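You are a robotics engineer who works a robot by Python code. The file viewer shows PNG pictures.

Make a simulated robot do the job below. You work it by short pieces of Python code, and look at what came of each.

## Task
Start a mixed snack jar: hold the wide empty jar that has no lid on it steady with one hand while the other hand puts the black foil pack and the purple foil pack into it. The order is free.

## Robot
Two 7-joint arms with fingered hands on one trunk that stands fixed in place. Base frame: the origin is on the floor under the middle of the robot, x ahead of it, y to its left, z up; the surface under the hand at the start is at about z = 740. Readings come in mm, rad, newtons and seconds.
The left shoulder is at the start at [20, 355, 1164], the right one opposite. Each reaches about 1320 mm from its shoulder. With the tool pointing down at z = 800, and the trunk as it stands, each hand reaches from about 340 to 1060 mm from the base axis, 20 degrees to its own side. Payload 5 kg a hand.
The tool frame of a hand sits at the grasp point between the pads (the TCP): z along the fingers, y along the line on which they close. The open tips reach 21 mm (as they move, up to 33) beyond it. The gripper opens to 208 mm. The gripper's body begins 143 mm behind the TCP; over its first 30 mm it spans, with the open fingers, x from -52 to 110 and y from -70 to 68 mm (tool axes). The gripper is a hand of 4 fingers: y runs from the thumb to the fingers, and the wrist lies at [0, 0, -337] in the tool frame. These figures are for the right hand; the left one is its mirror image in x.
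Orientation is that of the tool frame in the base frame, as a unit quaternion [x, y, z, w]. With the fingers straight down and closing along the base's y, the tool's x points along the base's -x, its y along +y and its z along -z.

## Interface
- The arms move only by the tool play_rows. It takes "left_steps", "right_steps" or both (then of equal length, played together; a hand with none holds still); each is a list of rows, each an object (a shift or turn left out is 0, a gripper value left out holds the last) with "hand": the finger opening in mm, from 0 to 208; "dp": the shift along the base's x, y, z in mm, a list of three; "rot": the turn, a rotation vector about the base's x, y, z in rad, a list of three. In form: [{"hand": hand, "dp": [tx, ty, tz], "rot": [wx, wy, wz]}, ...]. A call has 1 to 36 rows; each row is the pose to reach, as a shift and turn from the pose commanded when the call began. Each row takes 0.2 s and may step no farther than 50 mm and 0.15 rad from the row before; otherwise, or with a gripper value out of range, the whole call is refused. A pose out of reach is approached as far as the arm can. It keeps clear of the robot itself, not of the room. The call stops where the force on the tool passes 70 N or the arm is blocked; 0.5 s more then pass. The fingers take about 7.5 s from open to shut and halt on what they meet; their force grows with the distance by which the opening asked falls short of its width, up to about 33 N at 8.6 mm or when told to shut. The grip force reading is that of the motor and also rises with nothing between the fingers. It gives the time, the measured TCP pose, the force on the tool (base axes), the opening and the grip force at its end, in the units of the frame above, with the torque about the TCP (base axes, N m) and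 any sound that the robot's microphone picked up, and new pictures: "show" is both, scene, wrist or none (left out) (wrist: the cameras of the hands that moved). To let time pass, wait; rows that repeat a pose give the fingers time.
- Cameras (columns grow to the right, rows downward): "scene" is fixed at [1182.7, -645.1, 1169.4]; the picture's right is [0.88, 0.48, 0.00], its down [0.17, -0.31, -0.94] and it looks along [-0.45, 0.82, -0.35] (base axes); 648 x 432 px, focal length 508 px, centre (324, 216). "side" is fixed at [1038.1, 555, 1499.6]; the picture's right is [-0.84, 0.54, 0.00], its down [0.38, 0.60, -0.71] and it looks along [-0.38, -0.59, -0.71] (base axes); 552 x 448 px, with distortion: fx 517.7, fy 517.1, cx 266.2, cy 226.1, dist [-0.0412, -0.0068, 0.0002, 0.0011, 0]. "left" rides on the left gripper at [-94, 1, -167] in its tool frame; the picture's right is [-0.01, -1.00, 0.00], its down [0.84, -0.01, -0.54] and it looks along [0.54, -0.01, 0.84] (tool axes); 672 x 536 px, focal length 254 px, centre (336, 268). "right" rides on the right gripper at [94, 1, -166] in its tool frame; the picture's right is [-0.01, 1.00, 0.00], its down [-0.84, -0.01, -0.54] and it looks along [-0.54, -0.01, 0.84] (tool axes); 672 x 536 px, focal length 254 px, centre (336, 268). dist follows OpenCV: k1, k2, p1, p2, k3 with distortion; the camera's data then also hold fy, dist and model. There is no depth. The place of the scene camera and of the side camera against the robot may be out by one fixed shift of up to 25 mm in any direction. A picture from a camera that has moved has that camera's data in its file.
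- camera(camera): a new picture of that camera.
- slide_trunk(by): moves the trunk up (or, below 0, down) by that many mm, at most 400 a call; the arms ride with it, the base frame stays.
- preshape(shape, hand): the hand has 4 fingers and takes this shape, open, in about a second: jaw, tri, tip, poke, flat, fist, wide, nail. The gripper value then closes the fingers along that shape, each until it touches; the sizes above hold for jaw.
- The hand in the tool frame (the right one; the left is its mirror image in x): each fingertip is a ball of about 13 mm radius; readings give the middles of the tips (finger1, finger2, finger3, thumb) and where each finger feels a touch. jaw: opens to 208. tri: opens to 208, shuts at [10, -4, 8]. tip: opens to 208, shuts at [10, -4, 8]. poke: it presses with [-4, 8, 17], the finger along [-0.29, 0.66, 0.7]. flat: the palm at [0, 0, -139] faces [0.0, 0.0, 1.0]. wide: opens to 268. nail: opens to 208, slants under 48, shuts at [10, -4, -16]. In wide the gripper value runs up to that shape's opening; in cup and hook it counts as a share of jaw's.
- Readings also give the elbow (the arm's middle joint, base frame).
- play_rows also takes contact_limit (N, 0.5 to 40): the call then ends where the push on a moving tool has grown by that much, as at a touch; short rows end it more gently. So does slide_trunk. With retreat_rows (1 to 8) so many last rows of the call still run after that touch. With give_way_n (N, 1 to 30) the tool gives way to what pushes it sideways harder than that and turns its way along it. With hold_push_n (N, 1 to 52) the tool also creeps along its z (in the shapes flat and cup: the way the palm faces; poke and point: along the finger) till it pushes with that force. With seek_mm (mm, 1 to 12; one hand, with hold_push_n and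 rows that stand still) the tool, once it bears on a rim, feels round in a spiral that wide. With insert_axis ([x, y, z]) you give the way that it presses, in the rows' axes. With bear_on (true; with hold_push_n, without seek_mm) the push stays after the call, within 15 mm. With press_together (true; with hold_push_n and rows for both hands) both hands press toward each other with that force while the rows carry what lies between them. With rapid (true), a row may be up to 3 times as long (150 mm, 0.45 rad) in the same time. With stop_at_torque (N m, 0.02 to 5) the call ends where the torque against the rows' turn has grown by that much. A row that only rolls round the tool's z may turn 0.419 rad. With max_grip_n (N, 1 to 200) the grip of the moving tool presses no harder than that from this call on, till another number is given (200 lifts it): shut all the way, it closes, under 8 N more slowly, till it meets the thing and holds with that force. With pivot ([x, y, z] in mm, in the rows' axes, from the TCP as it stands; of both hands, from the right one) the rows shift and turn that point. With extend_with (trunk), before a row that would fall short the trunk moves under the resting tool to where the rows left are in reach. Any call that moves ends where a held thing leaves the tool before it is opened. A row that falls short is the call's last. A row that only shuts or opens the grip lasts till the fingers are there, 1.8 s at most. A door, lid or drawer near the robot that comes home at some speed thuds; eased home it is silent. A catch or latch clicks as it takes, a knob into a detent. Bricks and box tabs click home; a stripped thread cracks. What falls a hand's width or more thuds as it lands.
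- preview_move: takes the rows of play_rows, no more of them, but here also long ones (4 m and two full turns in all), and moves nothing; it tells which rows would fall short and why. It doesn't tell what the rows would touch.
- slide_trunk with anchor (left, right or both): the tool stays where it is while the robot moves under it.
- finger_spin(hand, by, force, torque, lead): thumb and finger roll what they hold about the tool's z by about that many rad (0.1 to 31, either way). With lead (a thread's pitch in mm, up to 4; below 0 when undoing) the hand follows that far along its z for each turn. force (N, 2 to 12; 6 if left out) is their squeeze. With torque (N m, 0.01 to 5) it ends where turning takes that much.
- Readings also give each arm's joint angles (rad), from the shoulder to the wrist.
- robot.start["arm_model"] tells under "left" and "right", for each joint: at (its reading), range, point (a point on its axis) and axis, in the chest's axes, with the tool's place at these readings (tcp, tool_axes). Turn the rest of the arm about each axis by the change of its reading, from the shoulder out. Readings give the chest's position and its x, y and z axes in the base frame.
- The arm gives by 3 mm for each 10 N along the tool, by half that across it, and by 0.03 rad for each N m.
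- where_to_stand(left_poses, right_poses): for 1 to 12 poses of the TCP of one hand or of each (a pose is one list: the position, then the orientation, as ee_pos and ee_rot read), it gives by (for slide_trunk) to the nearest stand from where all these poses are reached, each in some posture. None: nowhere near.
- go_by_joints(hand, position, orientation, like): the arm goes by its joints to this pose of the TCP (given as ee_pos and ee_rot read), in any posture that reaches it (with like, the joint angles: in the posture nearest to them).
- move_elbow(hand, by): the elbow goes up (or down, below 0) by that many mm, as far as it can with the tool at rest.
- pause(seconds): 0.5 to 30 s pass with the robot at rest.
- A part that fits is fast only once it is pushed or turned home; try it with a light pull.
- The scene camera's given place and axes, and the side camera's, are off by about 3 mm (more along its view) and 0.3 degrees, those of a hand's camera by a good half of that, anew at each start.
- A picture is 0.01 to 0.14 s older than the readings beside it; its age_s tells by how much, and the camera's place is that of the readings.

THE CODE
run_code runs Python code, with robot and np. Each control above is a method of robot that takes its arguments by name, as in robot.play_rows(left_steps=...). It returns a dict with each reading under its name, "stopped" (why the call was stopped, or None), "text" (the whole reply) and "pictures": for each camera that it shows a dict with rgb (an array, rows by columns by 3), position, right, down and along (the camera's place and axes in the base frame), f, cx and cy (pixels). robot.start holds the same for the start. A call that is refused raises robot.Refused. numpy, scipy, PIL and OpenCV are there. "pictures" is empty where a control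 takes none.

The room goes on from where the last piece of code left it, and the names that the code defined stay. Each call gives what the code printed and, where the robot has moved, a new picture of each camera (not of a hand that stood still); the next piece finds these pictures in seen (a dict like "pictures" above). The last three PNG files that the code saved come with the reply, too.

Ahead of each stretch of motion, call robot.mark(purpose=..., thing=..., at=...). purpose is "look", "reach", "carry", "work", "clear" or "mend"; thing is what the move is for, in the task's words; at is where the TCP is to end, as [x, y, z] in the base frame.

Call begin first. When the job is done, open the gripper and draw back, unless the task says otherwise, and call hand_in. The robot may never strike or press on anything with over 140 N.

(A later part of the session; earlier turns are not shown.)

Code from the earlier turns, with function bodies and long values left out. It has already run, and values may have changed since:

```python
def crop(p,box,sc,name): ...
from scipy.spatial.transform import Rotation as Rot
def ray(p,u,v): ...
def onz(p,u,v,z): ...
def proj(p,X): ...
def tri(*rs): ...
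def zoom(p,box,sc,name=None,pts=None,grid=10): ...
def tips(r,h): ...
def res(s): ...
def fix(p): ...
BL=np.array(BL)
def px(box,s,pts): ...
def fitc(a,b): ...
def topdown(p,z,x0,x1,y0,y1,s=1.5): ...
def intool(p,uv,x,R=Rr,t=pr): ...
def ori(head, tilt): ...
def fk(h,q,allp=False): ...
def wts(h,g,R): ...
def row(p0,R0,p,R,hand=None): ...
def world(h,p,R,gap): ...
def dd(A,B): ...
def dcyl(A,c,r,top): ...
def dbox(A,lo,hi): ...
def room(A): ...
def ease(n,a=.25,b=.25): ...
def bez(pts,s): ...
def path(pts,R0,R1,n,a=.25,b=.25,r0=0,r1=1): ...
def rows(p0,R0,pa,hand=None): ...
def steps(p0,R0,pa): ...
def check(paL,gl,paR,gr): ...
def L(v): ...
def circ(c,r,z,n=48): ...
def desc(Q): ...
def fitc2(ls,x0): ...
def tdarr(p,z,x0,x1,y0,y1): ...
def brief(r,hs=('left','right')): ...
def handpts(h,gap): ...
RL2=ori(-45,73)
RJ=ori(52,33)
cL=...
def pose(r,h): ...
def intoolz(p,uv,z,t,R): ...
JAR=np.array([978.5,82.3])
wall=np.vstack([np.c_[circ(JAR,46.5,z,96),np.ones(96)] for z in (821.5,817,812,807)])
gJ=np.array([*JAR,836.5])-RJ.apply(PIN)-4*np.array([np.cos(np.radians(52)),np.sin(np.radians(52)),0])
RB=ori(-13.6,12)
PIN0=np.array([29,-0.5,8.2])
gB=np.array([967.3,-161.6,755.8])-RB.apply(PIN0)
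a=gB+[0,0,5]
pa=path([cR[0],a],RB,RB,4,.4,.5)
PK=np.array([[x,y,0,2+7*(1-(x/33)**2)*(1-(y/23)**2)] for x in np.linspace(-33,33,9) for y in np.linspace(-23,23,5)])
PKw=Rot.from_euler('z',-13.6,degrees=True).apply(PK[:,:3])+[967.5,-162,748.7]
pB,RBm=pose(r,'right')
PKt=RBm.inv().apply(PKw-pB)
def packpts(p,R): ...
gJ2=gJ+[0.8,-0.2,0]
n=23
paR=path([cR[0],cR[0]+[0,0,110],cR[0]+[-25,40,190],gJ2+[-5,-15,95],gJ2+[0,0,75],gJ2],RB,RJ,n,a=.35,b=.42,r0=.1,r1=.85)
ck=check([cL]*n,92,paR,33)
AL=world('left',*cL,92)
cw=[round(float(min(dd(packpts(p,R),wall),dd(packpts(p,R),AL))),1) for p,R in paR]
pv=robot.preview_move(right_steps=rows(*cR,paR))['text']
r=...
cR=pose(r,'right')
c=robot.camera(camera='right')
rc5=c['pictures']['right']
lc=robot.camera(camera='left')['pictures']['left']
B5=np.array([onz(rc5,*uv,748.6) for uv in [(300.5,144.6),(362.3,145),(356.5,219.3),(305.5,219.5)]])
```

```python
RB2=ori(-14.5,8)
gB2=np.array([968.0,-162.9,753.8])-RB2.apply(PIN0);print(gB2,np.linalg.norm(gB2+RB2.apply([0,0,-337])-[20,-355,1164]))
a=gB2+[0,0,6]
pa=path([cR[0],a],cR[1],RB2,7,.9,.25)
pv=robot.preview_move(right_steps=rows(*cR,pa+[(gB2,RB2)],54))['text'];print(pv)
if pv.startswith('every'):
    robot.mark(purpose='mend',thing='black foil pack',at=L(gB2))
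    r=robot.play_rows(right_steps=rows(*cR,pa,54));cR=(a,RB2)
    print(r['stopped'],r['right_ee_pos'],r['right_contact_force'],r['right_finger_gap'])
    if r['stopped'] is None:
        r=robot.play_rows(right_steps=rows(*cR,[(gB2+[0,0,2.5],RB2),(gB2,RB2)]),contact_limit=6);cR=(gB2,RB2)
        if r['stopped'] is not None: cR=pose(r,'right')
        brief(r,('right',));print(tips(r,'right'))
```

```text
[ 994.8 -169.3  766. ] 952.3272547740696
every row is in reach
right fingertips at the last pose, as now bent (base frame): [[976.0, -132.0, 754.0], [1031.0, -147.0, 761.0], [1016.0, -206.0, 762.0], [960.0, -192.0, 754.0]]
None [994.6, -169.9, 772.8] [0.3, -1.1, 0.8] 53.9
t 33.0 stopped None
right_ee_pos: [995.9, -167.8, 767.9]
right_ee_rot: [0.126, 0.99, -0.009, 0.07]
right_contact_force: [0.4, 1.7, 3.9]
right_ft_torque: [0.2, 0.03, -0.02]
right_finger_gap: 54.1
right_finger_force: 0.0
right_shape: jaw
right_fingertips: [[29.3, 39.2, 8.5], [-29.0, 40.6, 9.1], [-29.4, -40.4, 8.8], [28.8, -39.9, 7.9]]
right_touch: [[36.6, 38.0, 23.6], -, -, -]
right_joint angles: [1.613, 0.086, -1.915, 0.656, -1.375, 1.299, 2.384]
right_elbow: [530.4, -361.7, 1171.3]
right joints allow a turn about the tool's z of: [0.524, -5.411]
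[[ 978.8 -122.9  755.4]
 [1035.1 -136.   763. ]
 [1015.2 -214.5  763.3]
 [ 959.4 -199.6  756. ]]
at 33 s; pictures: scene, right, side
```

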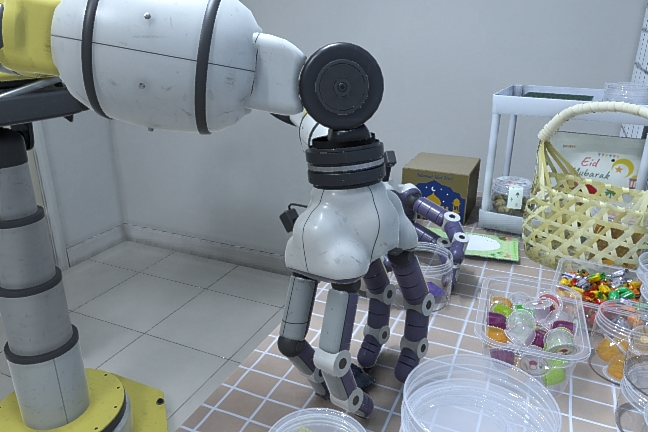

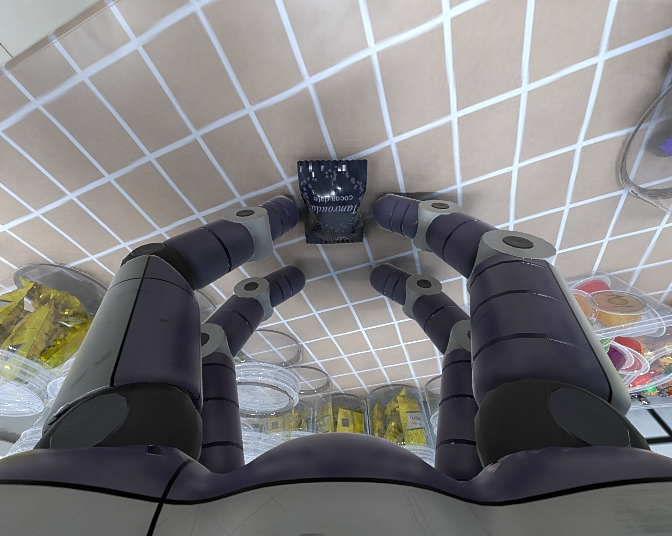

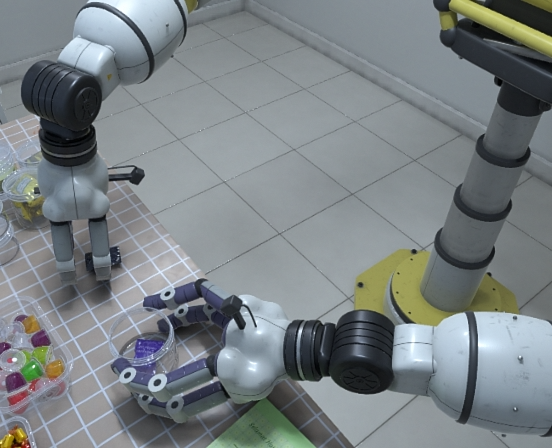

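```python
r=robot.play_rows(right_steps=[{'hand':33}]*4,max_grip_n=7,show='wrist');brief(r,('right',));print(tips(r,'right'))
zoom(r['pictures']['right'],(260,140,410,270),7,'a.png')
lc=robot.camera(camera='left')['pictures']['left'];zoom(lc,(410,110,540,220),8,'c.png')
```

```text
t 34.6 stopped None
right_ee_pos: [995.2, -169.3, 767.1]
right_ee_rot: [0.126, 0.99, -0.011, 0.069]
right_contact_force: [0.0, 0.7, 2.7]
right_mean force: [0.27, 0.03, 2.13]
right_ft_torque: [0.0, 0.07, -0.02]
right_finger_gap: 27.5
right_finger_force: 1.7
right_shape: jaw
right_fingertips: [[28.3, 23.5, 7.6], [-28.3, 24.6, 7.4], [-29.3, -25.0, 8.3], [29.3, -24.4, 7.5]]
right_touch: [[37.5, 21.0, 22.4], -, -, [36.9, -25.6, 21.9]]
right_joint angles: [1.613, 0.086, -1.916, 0.654, -1.377, 1.3, 2.384]
right_elbow: [531.2, -364.6, 1170.7]
right joints allow a turn about the tool's z of: [0.524, -5.411]
[[ 975.  -139.8  755.5]
 [1029.5 -152.8  763.6]
 [1018.1 -201.1  763.1]
 [ 962.  -186.   755.7]]
at 35 s; pictures: scene, right, side, a.png, c.png
```

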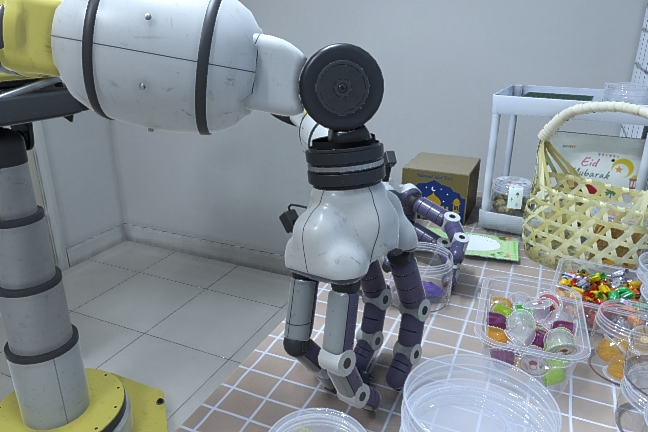

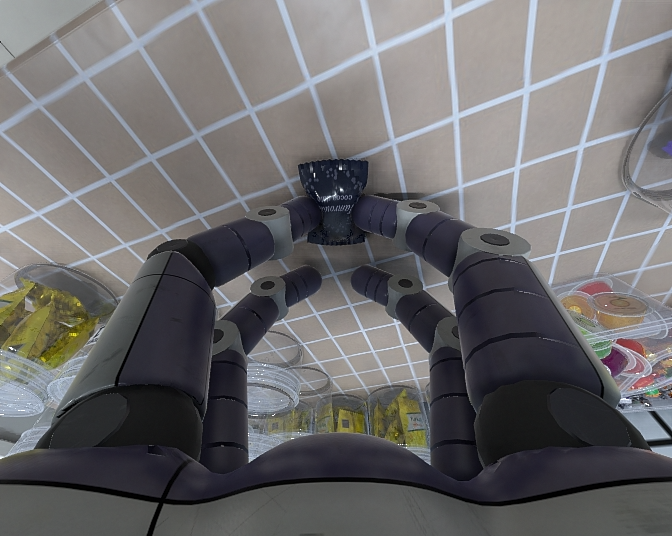

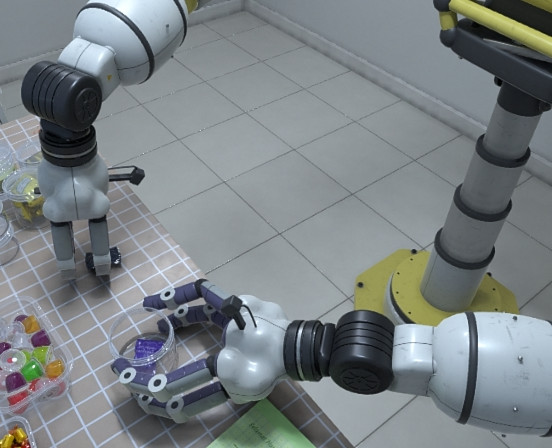

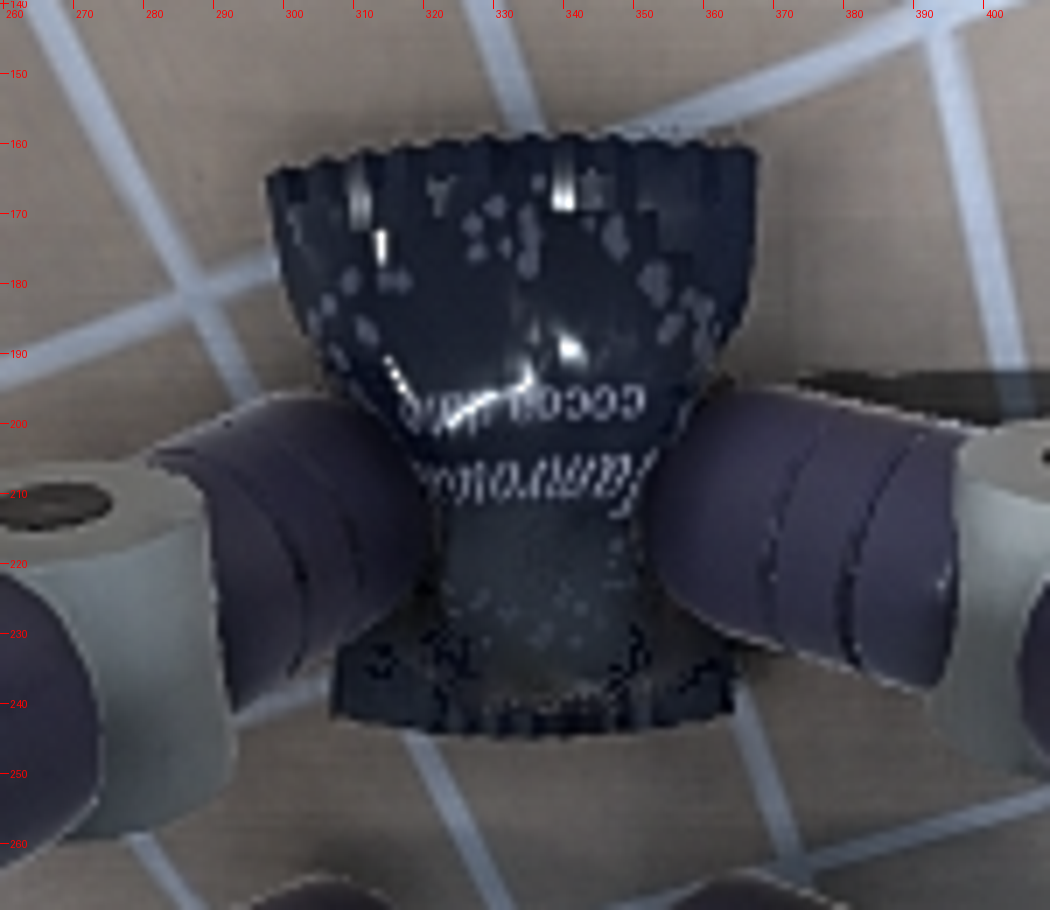

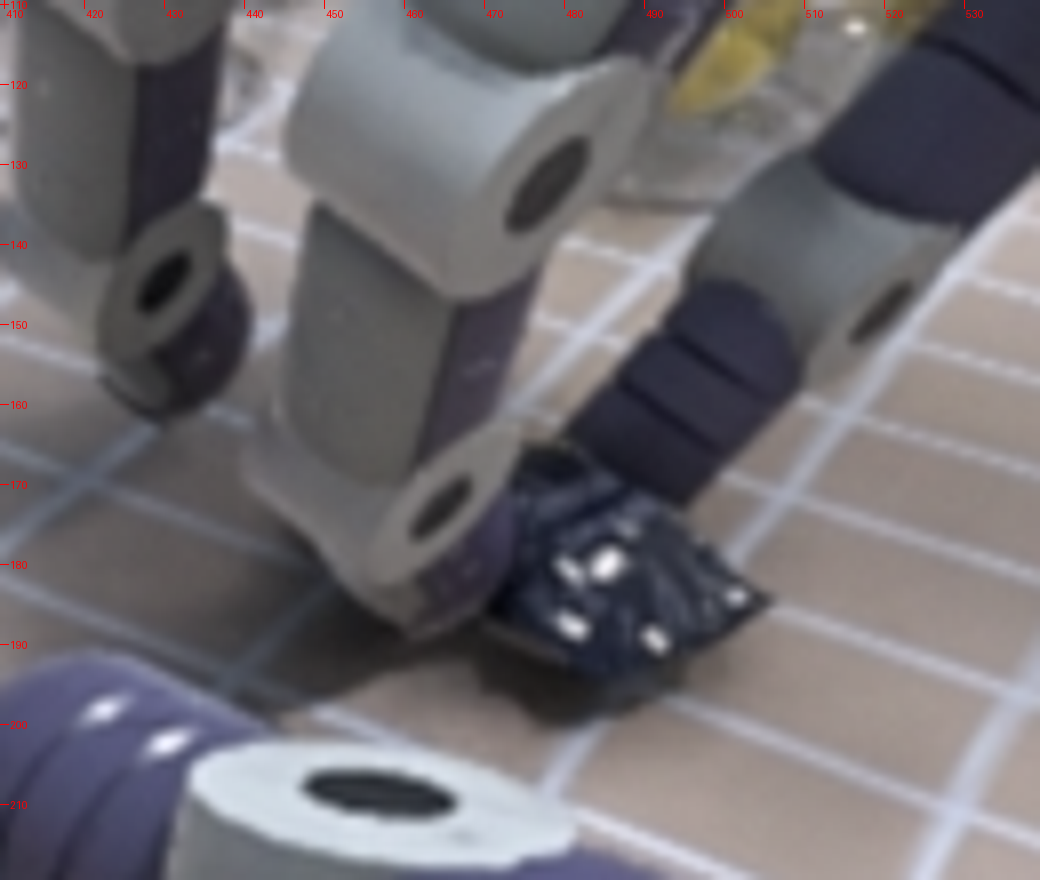

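```python
pB,RBm=pose(r,'right')
up=cR[0]+[0,0,40]
pa=path([cR[0],up],RB2,RB2,8,.7,.2)
robot.mark(purpose='carry',thing='black foil pack',at=L(gJ2))
r=robot.play_rows(right_steps=rows(*cR,pa),show='wrist');cR=(up,RB2) if r['stopped'] is None else pose(r,'right')
brief(r,('right',))
zoom(r['pictures']['right'],(260,140,410,270),7,'a.png')
lc=robot.camera(camera='left')['pictures']['left'];zoom(lc,(420,95,550,205),8,'c.png')
```

```text
t 36.6 stopped None
right_ee_pos: [995.3, -170.2, 805.9]
right_ee_rot: [0.126, 0.99, -0.01, 0.071]
right_contact_force: [0.2, -0.1, -0.6]
right_ft_torque: [0.0, 0.03, 0.0]
right_finger_gap: 24.7
right_finger_force: 0.8
right_shape: jaw
right_fingertips: [[28.6, 25.5, 8.5], [-29.6, 25.5, 8.1], [-29.3, -25.0, 8.3], [29.3, -23.7, 8.1]]
right_joint angles: [1.655, 0.096, -1.904, 0.677, -1.368, 1.335, 2.389]
right_elbow: [532.0, -368.5, 1193.5]
right joints allow a turn about the tool's z of: [0.524, -5.411]
at 37 s; pictures: scene, right, side, a.png, c.png
```

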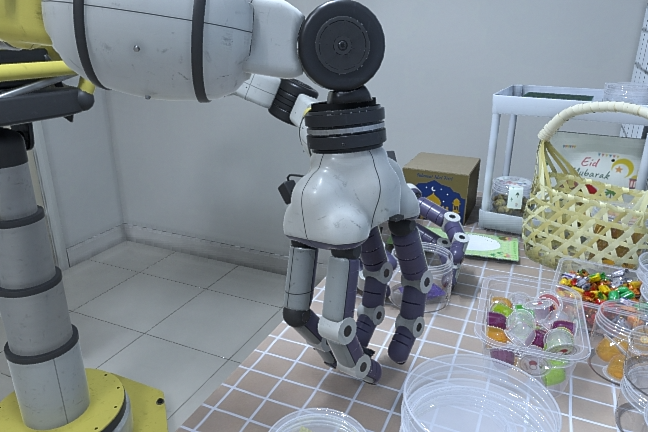

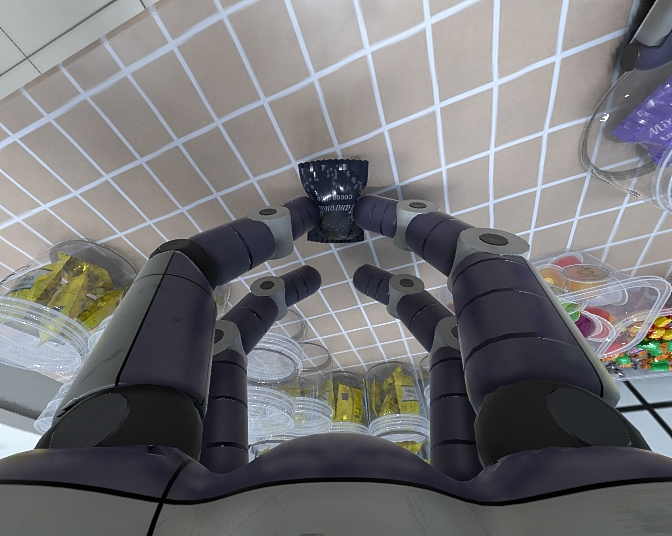

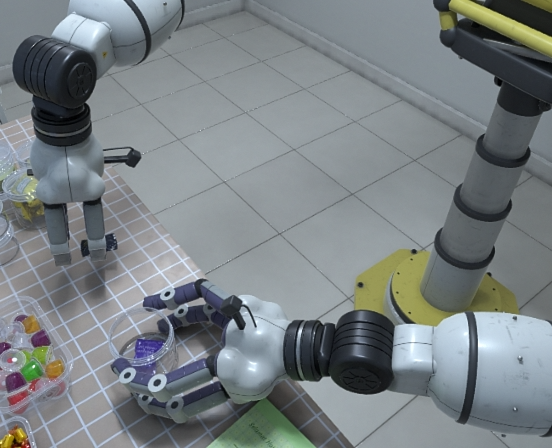

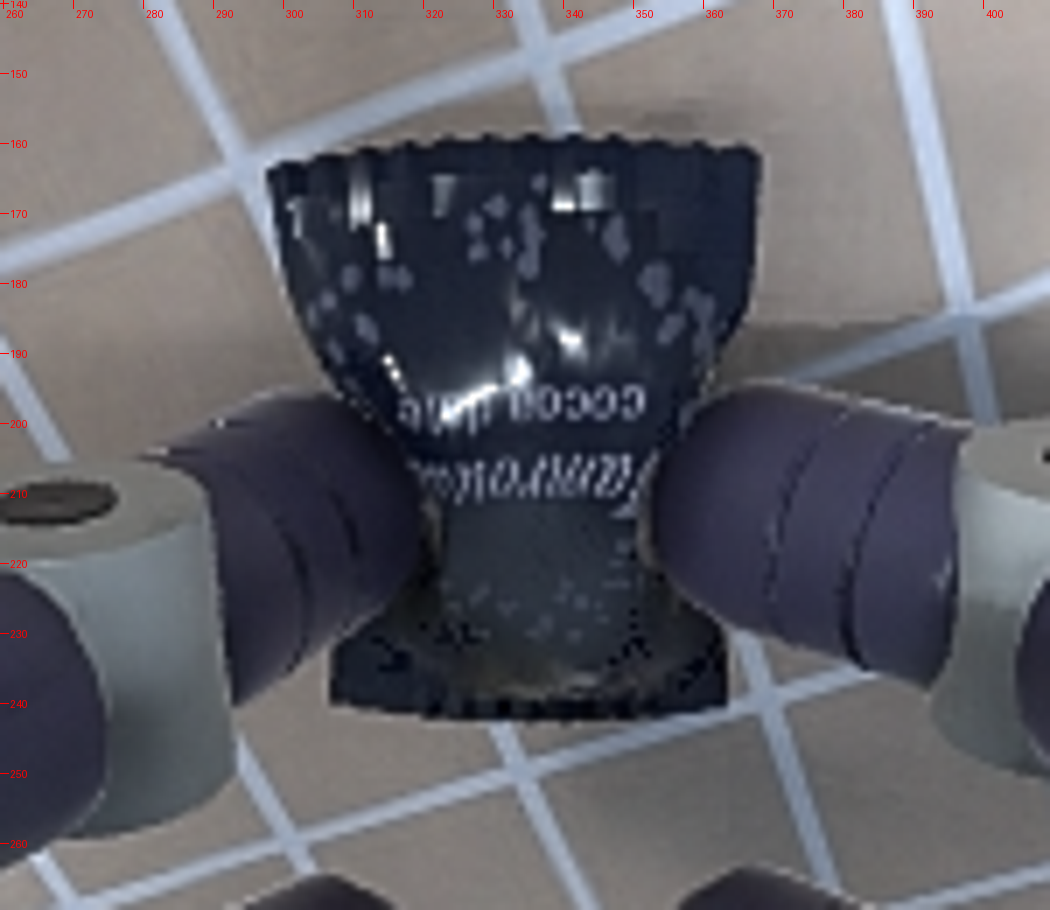

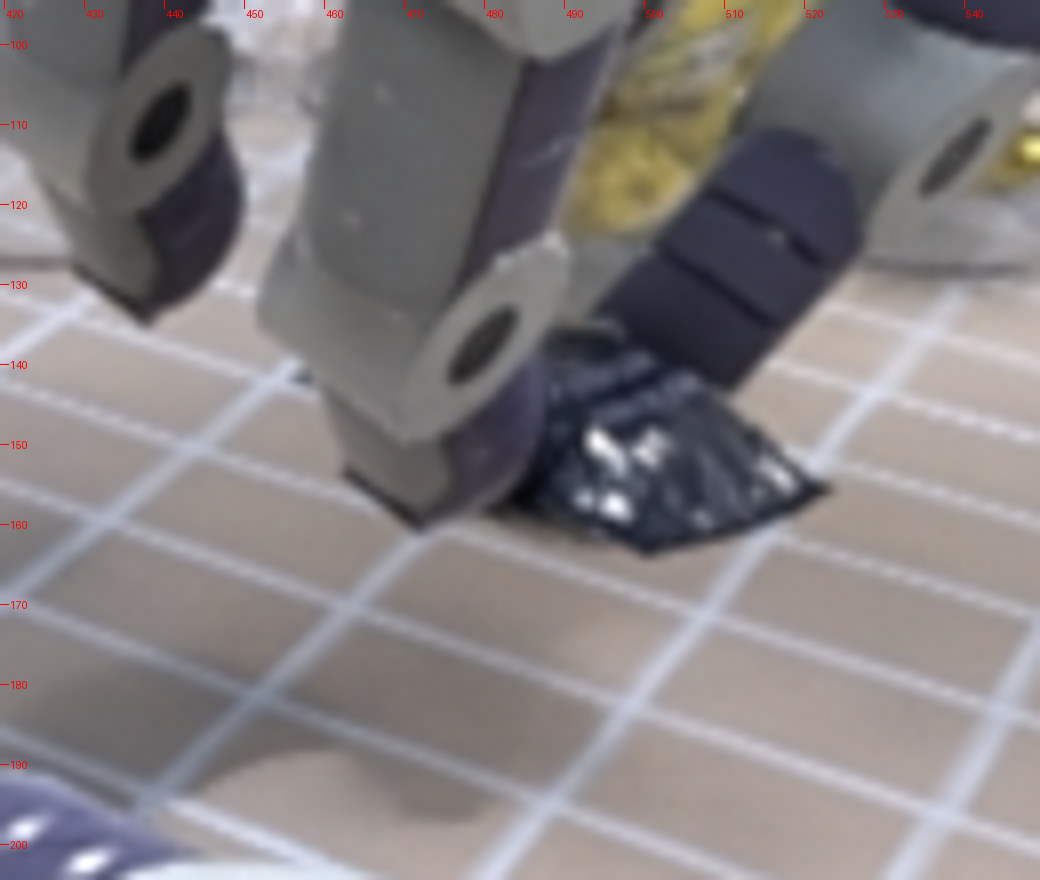

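```python
PKw=Rot.from_euler('z',-14,degrees=True).apply(PK[:,:3])+[968.5,-163,748.7]
PKt=RBm.inv().apply(PKw-pB)
gJ2=gJ+[0.3,-1.0,0]
n=26
paR=path([cR[0],cR[0]+[-5,10,75],cR[0]+[-25,70,140],gJ2+[-5,-15,85],gJ2+[0,0,70],gJ2],RB2,RJ,n,a=.3,b=.42,r0=.0,r1=.85)
ck=check([cL]*n,92,paR,33);print(steps(*cR,paR),ck)
cw=[round(float(min(dd(packpts(p,R),wall),dd(packpts(p,R),AL))),1) for p,R in paR];print(cw,packpts(gJ2,RJ).mean(0))
pv=robot.preview_move(right_steps=rows(*cR,paR))['text'];print(pv)
if pv.startswith('every') and ck['hands'][0]>12 and min(cw)>3:
    r=robot.play_rows(right_steps=rows(*cR,paR),show='wrist');cR=(gJ2,RJ) if r['stopped'] is None else pose(r,'right')
    brief(r);print(gJ2)
    zoom(r['pictures']['right'],(220,90,460,300),4,'b.png',circ(JAR,47.5,821),20)
    lc=robot.camera(camera='left')['pictures']['left'];zoom(lc,(220,90,460,340),4,'a.png',None,20)
```

```text
(np.float64(19.0), 0.075) {'hands': (21.9, 25), 'Ltable': (3.6, 25), 'Ljar': (-5.9, 0), 'Lbox': (68.5, 0), 'Lcard': (25.5, 0), 'Rtable': (41.8, 0), 'Rjar': (3.1, 25), 'Rjelly': (61.5, 0), 'Rjar2': (59.0, 0)}
[155.1, 154.6, 153.6, 152.0, 149.3, 145.2, 139.0, 131.0, 122.2, 113.2, 104.4, 95.8, 87.0, 77.7, 68.6, 60.0, 52.3, 45.5, 39.3, 32.8, 25.5, 15.1, 7.5, 4.1, 4.3, 4.1] [977.9  80.6 831.3   4. ]
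every row is in reach
right fingertips at the last pose, as now bent (base frame): [[956.0, 95.0, 837.0], [985.0, 133.0, 869.0], [1026.0, 101.0, 869.0], [995.0, 64.0, 837.0]]
t 42.9 stopped None
left_ee_pos: [972.0, 89.4, 787.7]
left_ee_rot: [0.309, 0.743, -0.228, 0.548]
left_contact_force: [0.0, 0.3, -0.5]
left_ft_torque: [0.03, -0.07, -0.01]
left_finger_gap: 91.9
left_finger_force: 8.2
left_shape: jaw
left_fingertips: [[-29.0, 57.0, 8.2], [29.2, 59.4, 8.1], [29.1, -59.7, 8.4], [-29.1, -59.4, 7.8]]
left_touch: [[-25.2, 48.1, 8.6], [28.1, 48.7, 11.5], [29.0, -48.5, 9.1], [-25.9, -49.1, 10.1]]
left_joint angles: [1.031, 0.635, -1.297, 1.475, -2.042, 0.199, -1.517]
left_elbow: [396.9, 626.5, 949.5]
right_ee_pos: [989.4, 94.7, 858.5]
right_ee_rot: [-0.419, 0.861, 0.128, 0.257]
right_contact_force: [0.2, -1.4, 0.1]
right_ft_torque: [0.02, 0.03, 0.02]
right_finger_gap: 24.6
right_finger_force: 0.1
right_shape: jaw
right_fingertips: [[29.6, 24.8, 7.9], [-28.9, 25.1, 8.0], [-29.3, -25.0, 8.3], [29.3, -23.7, 8.1]]
right_joint angles: [1.604, 0.105, -1.698, 0.939, -1.412, 0.913, 1.47]
right_elbow: [535.0, -371.2, 1175.1]
right joints allow a turn about the tool's z of: [1.571, -4.363]
[988.   94.4 859.6]
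at 43 s; pictures: scene, right, side, b.png, a.png
```

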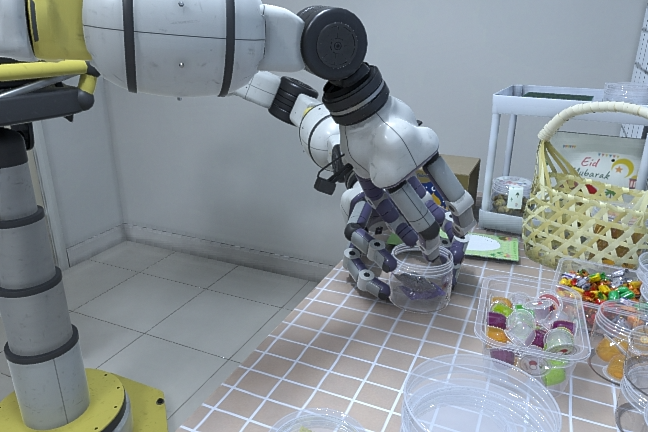

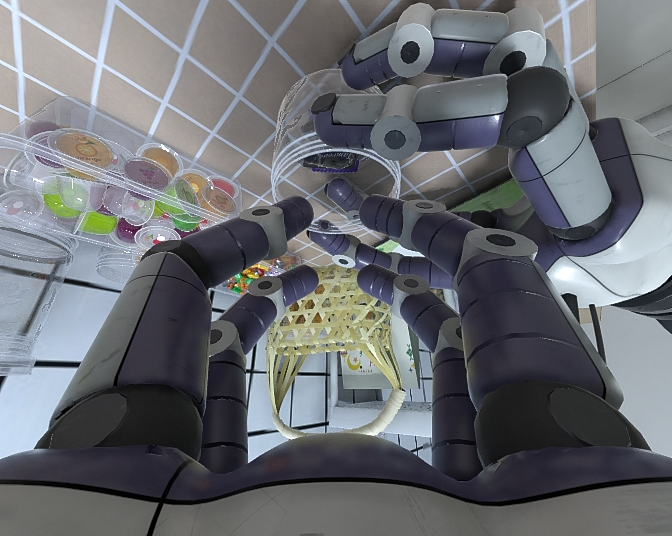

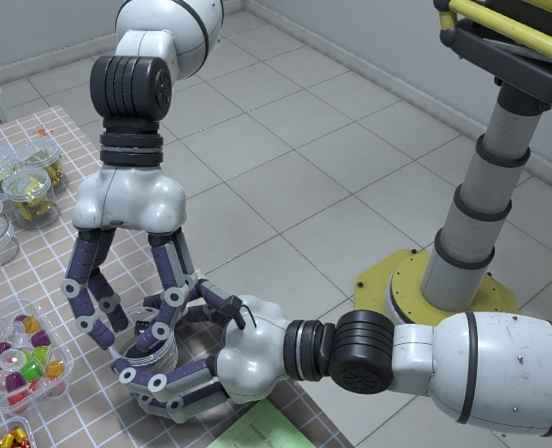

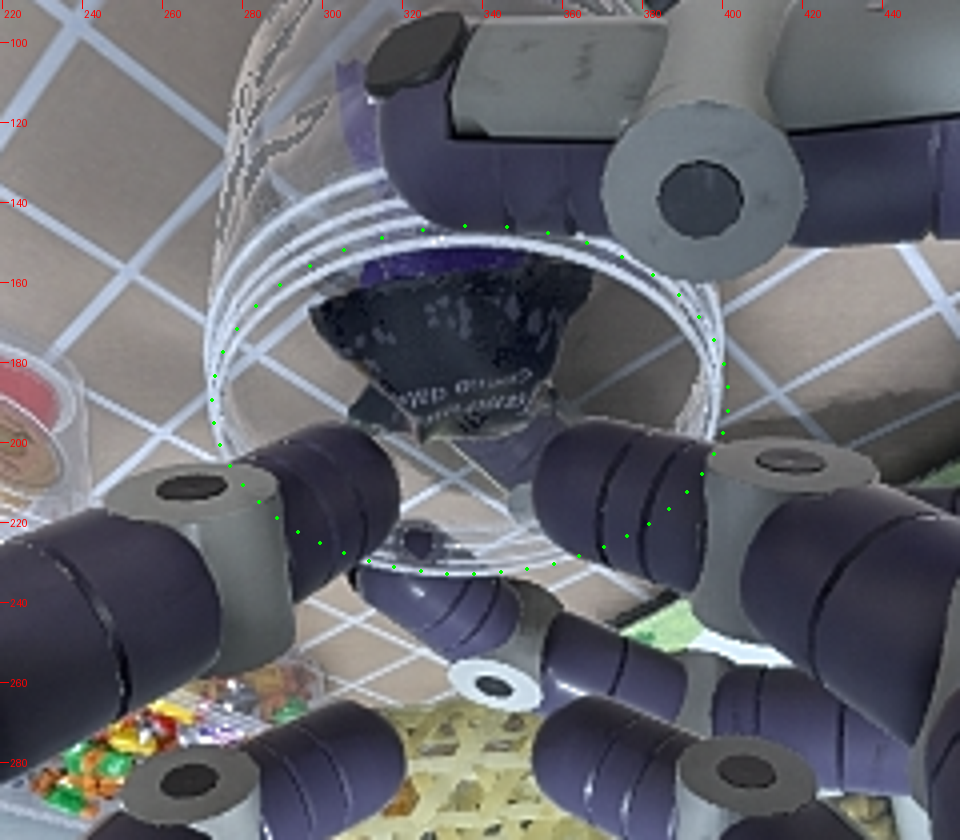

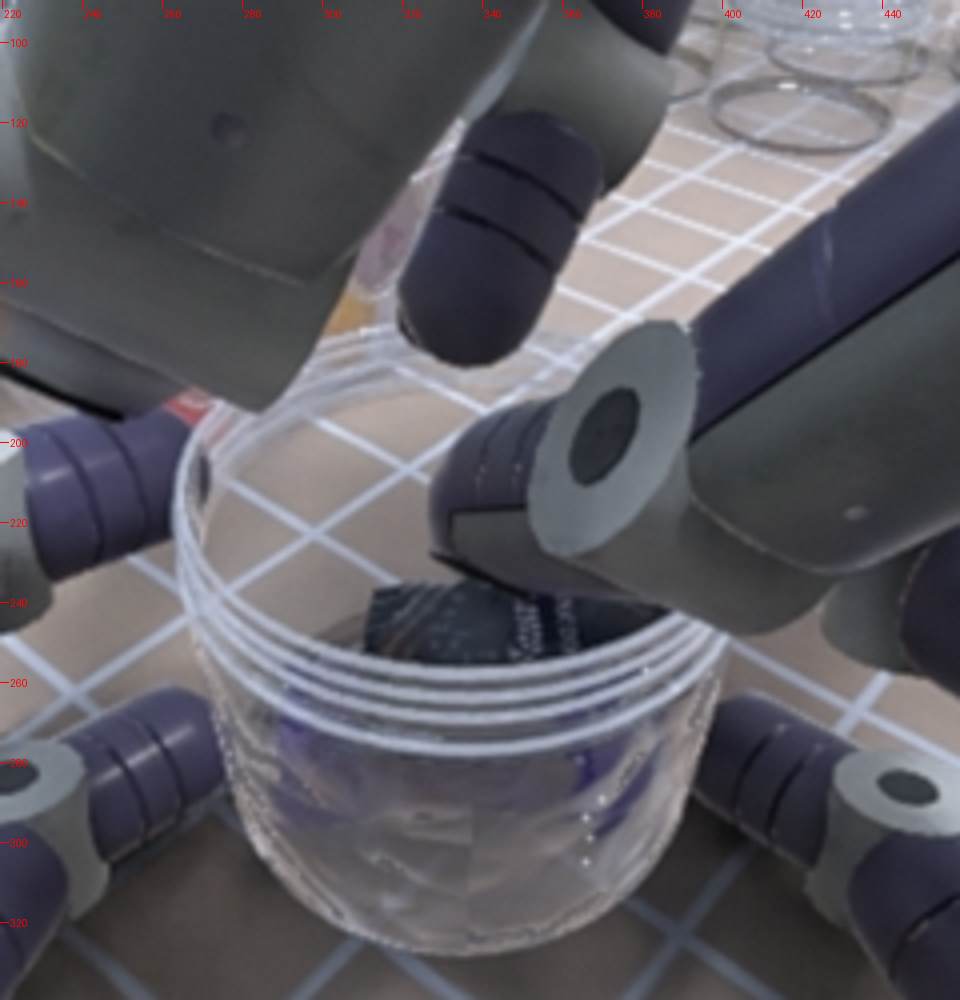

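```python
endR=np.array([900,-70,975.]);RE=ori(40,25)
n=11
paR=path([cR[0],cR[0]+[-10,-20,85],endR],RJ,RE,n,a=.4,b=.4,r0=.1)
gr=np.minimum(25+5.6*np.arange(1,n+1),84)
ck=check([cL]*n,np.minimum(92+5.6*np.maximum(np.arange(n)-2,0),128),paR,gr);print(steps(*cR,paR),ck)
endL=cL[0]-RL2.apply([0,0,190])+[0,0,45]
paL=path([cL[0],cL[0]-RL2.apply([0,0,100]),endL],RL2,RL2,10,.4,.4)
ck2=check(paL,128,[(endR,RE)]*10,84);print(steps(*cL,paL),ck2)
pv=robot.preview_move(right_steps=rows(*cR,paR,84))['text'];pv2=robot.preview_move(left_steps=rows(*cL,paL))['text'];print(pv[:30],pv2[:30])
if pv.startswith('every') and pv2.startswith('every') and ck['hands'][0]>12 and ck2['Lbox'][0]>25:
    robot.mark(purpose='clear',thing='black foil pack',at=L(endR))
    r=robot.play_rows(right_steps=rows(*cR,paR,84),left_steps=[{'dp':[0,0,0]}]*3+[{'hand':128}]*(n-3));cR=(endR,RE)
    brief(r)
    if r['stopped'] is None and r['left_finger_gap']>115:
        robot.mark(purpose='clear',thing='wide empty jar',at=L(endL))
        r=robot.play_rows(left_steps=rows(*cL,paL),show='both');cL=(endL,RL2);brief(r,('left',))
        s_=fix(robot.camera(camera='scene')['pictures']['scene']);d_=fix(robot.camera(camera='side')['pictures']['side'])
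        C=np.vstack([circ([979,83.5],47.7,820,24),circ([979,83],50,743,24)])
        zoom(s_,(360,225,480,330),8,'a.png',C);zoom(d_,(85,290,205,400),8,'b.png',C)
```

```text
(np.float64(29.6), 0.036) {'hands': (24.6, 0), 'Ltable': (3.6, 10), 'Ljar': (-5.9, 0), 'Lbox': (68.5, 0), 'Lcard': (21.2, 10), 'Rjar': (8.1, 0)}
(np.float64(29.5), 0.0) {'Ltable': (5.3, 0), 'Ljar': (11.8, 0), 'Lbox': (56.4, 6), 'Lcard': (19.7, 1)}
every row is in reach
right fi every row is in reach
left fin
t 46.1 stopped None
left_ee_pos: [971.8, 89.6, 787.9]
left_ee_rot: [0.309, 0.743, -0.229, 0.547]
left_contact_force: [0.1, 0.4, 0.5]
left_ft_torque: [0.01, -0.01, -0.01]
left_finger_gap: 127.6
left_finger_force: 0.0
left_shape: jaw
left_fingertips: [[-28.9, 76.4, 8.3], [29.2, 77.1, 7.7], [29.4, -77.5, 7.9], [-28.7, -77.8, 7.9]]
left_joint angles: [1.031, 0.635, -1.297, 1.473, -2.04, 0.197, -1.518]
left_elbow: [394.4, 629.8, 950.8]
right_ee_pos: [900.9, -68.8, 974.0]
right_ee_rot: [-0.335, 0.916, 0.077, 0.207]
right_contact_force: [0.2, -0.3, -0.6]
right_ft_torque: [-0.03, -0.02, -0.01]
right_finger_gap: 83.6
right_finger_force: 0.0
right_shape: jaw
right_fingertips: [[29.0, 53.9, 7.4], [-28.3, 55.3, 7.9], [-28.9, -55.1, 9.1], [29.3, -55.1, 8.9]]
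right_joint angles: [1.84, 0.41, -1.763, 1.388, -1.431, 1.107, 1.847]
right_elbow: [487.4, -525.1, 1283.3]
left joints allow a turn about the tool's z of: [2.443, -5.585]
right joints allow a turn about the tool's z of: [1.222, -4.712]
t 48.4 stopped None
left_ee_pos: [842.4, 217.4, 889.4]
left_ee_rot: [0.308, 0.744, -0.227, 0.548]
left_contact_force: [0.7, 0.2, 1.0]
left_ft_torque: [0.04, 0.06, -0.03]
left_finger_gap: 127.6
left_finger_force: 0.0
left_shape: jaw
left_fingertips: [[-28.9, 76.4, 8.3], [29.2, 77.1, 7.7], [29.4, -77.5, 7.9], [-28.7, -77.8, 7.9]]
left_joint angles: [0.955, 1.012, -1.148, 1.911, -2.051, 0.298, -1.415]
left_elbow: [270.5, 769.9, 1006.0]
left joints allow a turn about the tool's z of: [2.443, -5.411]
at 48 s; pictures: scene, right, left, side, a.png, b.png
```

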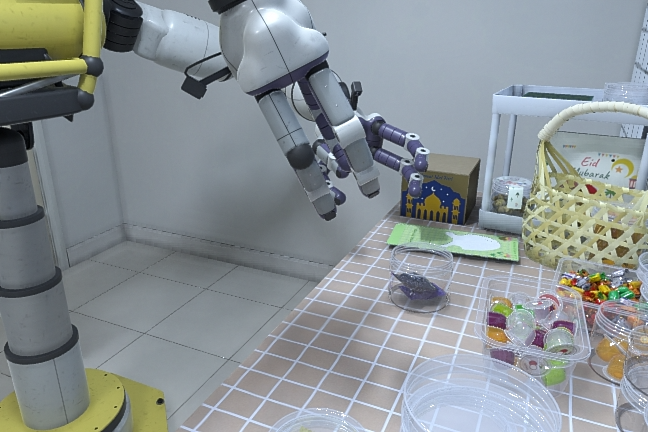

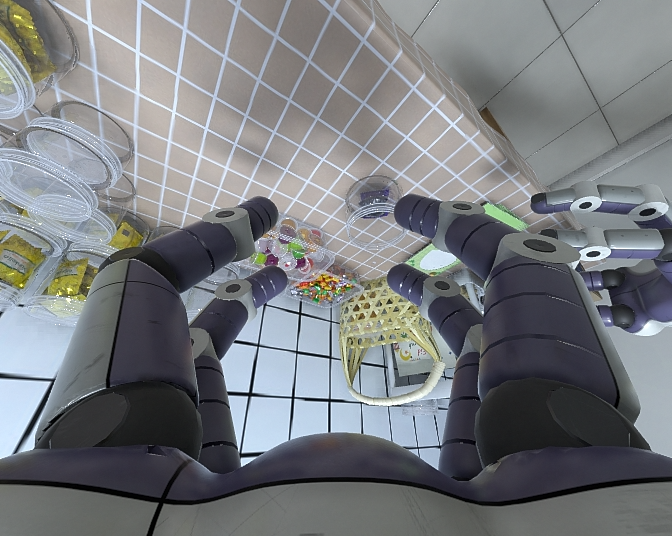

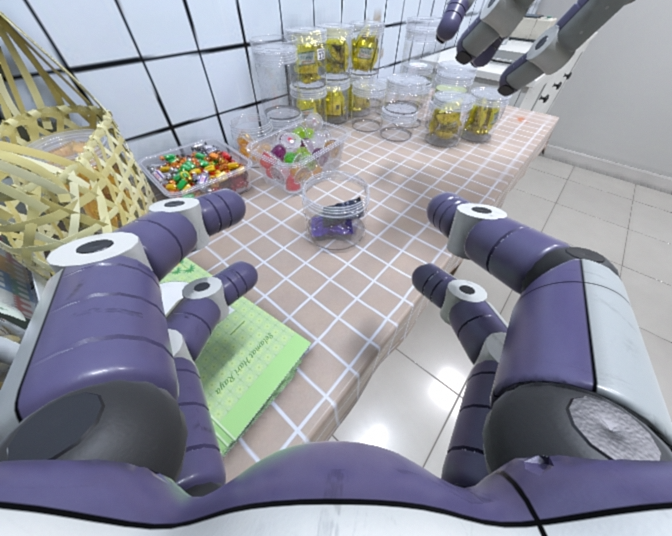

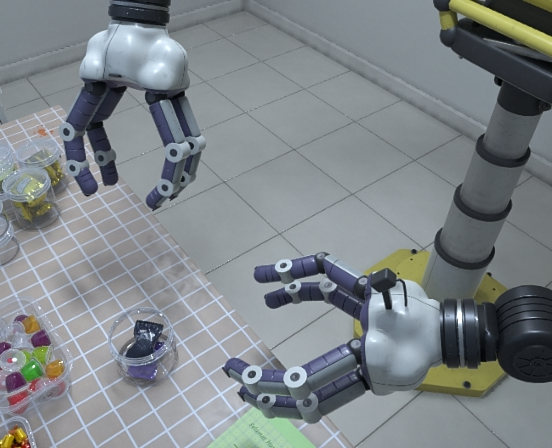

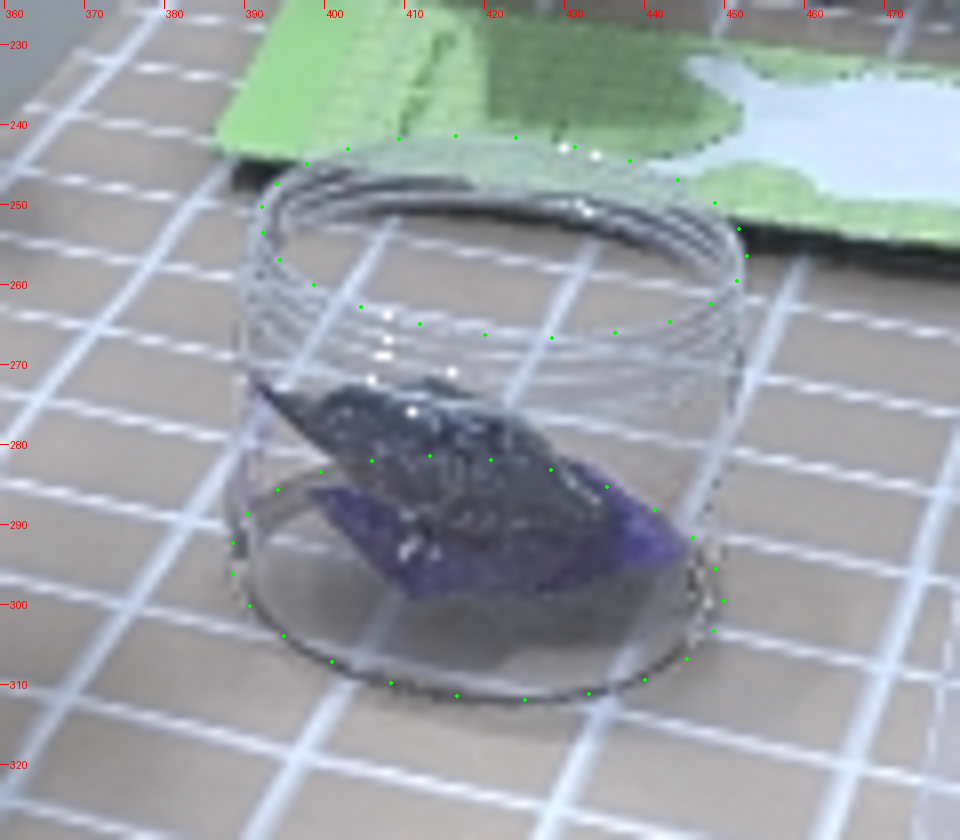

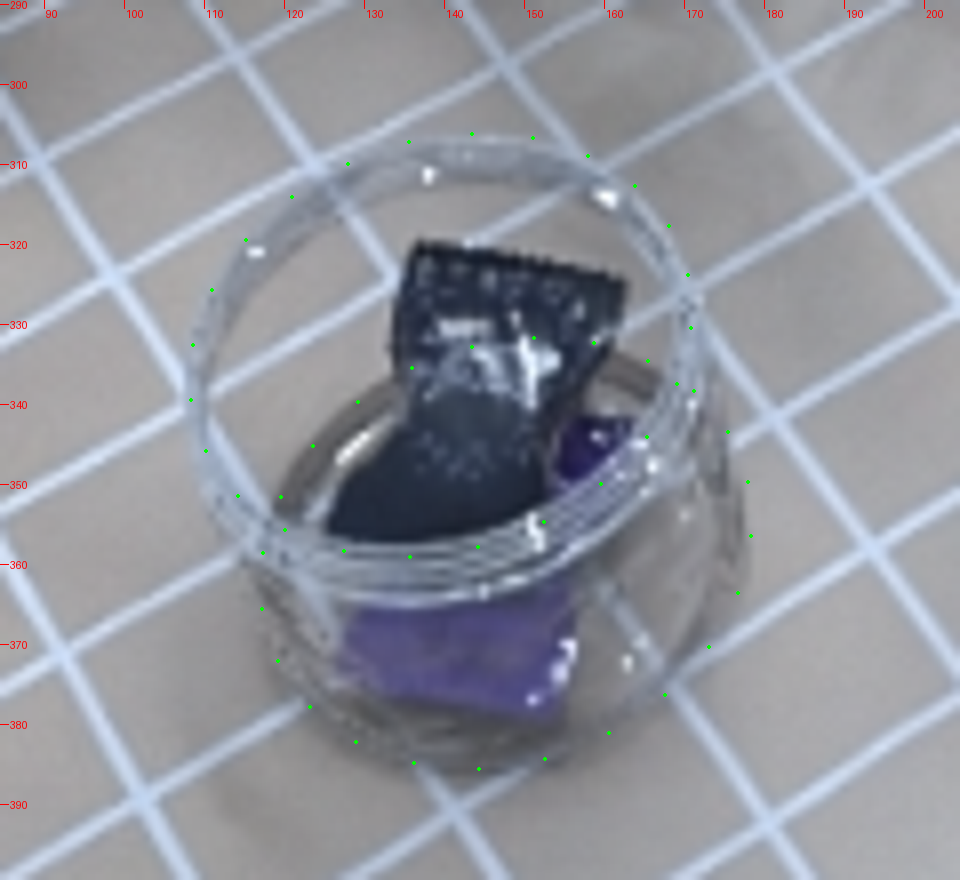

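Request:
hand_in()

```text
Handed in.
```

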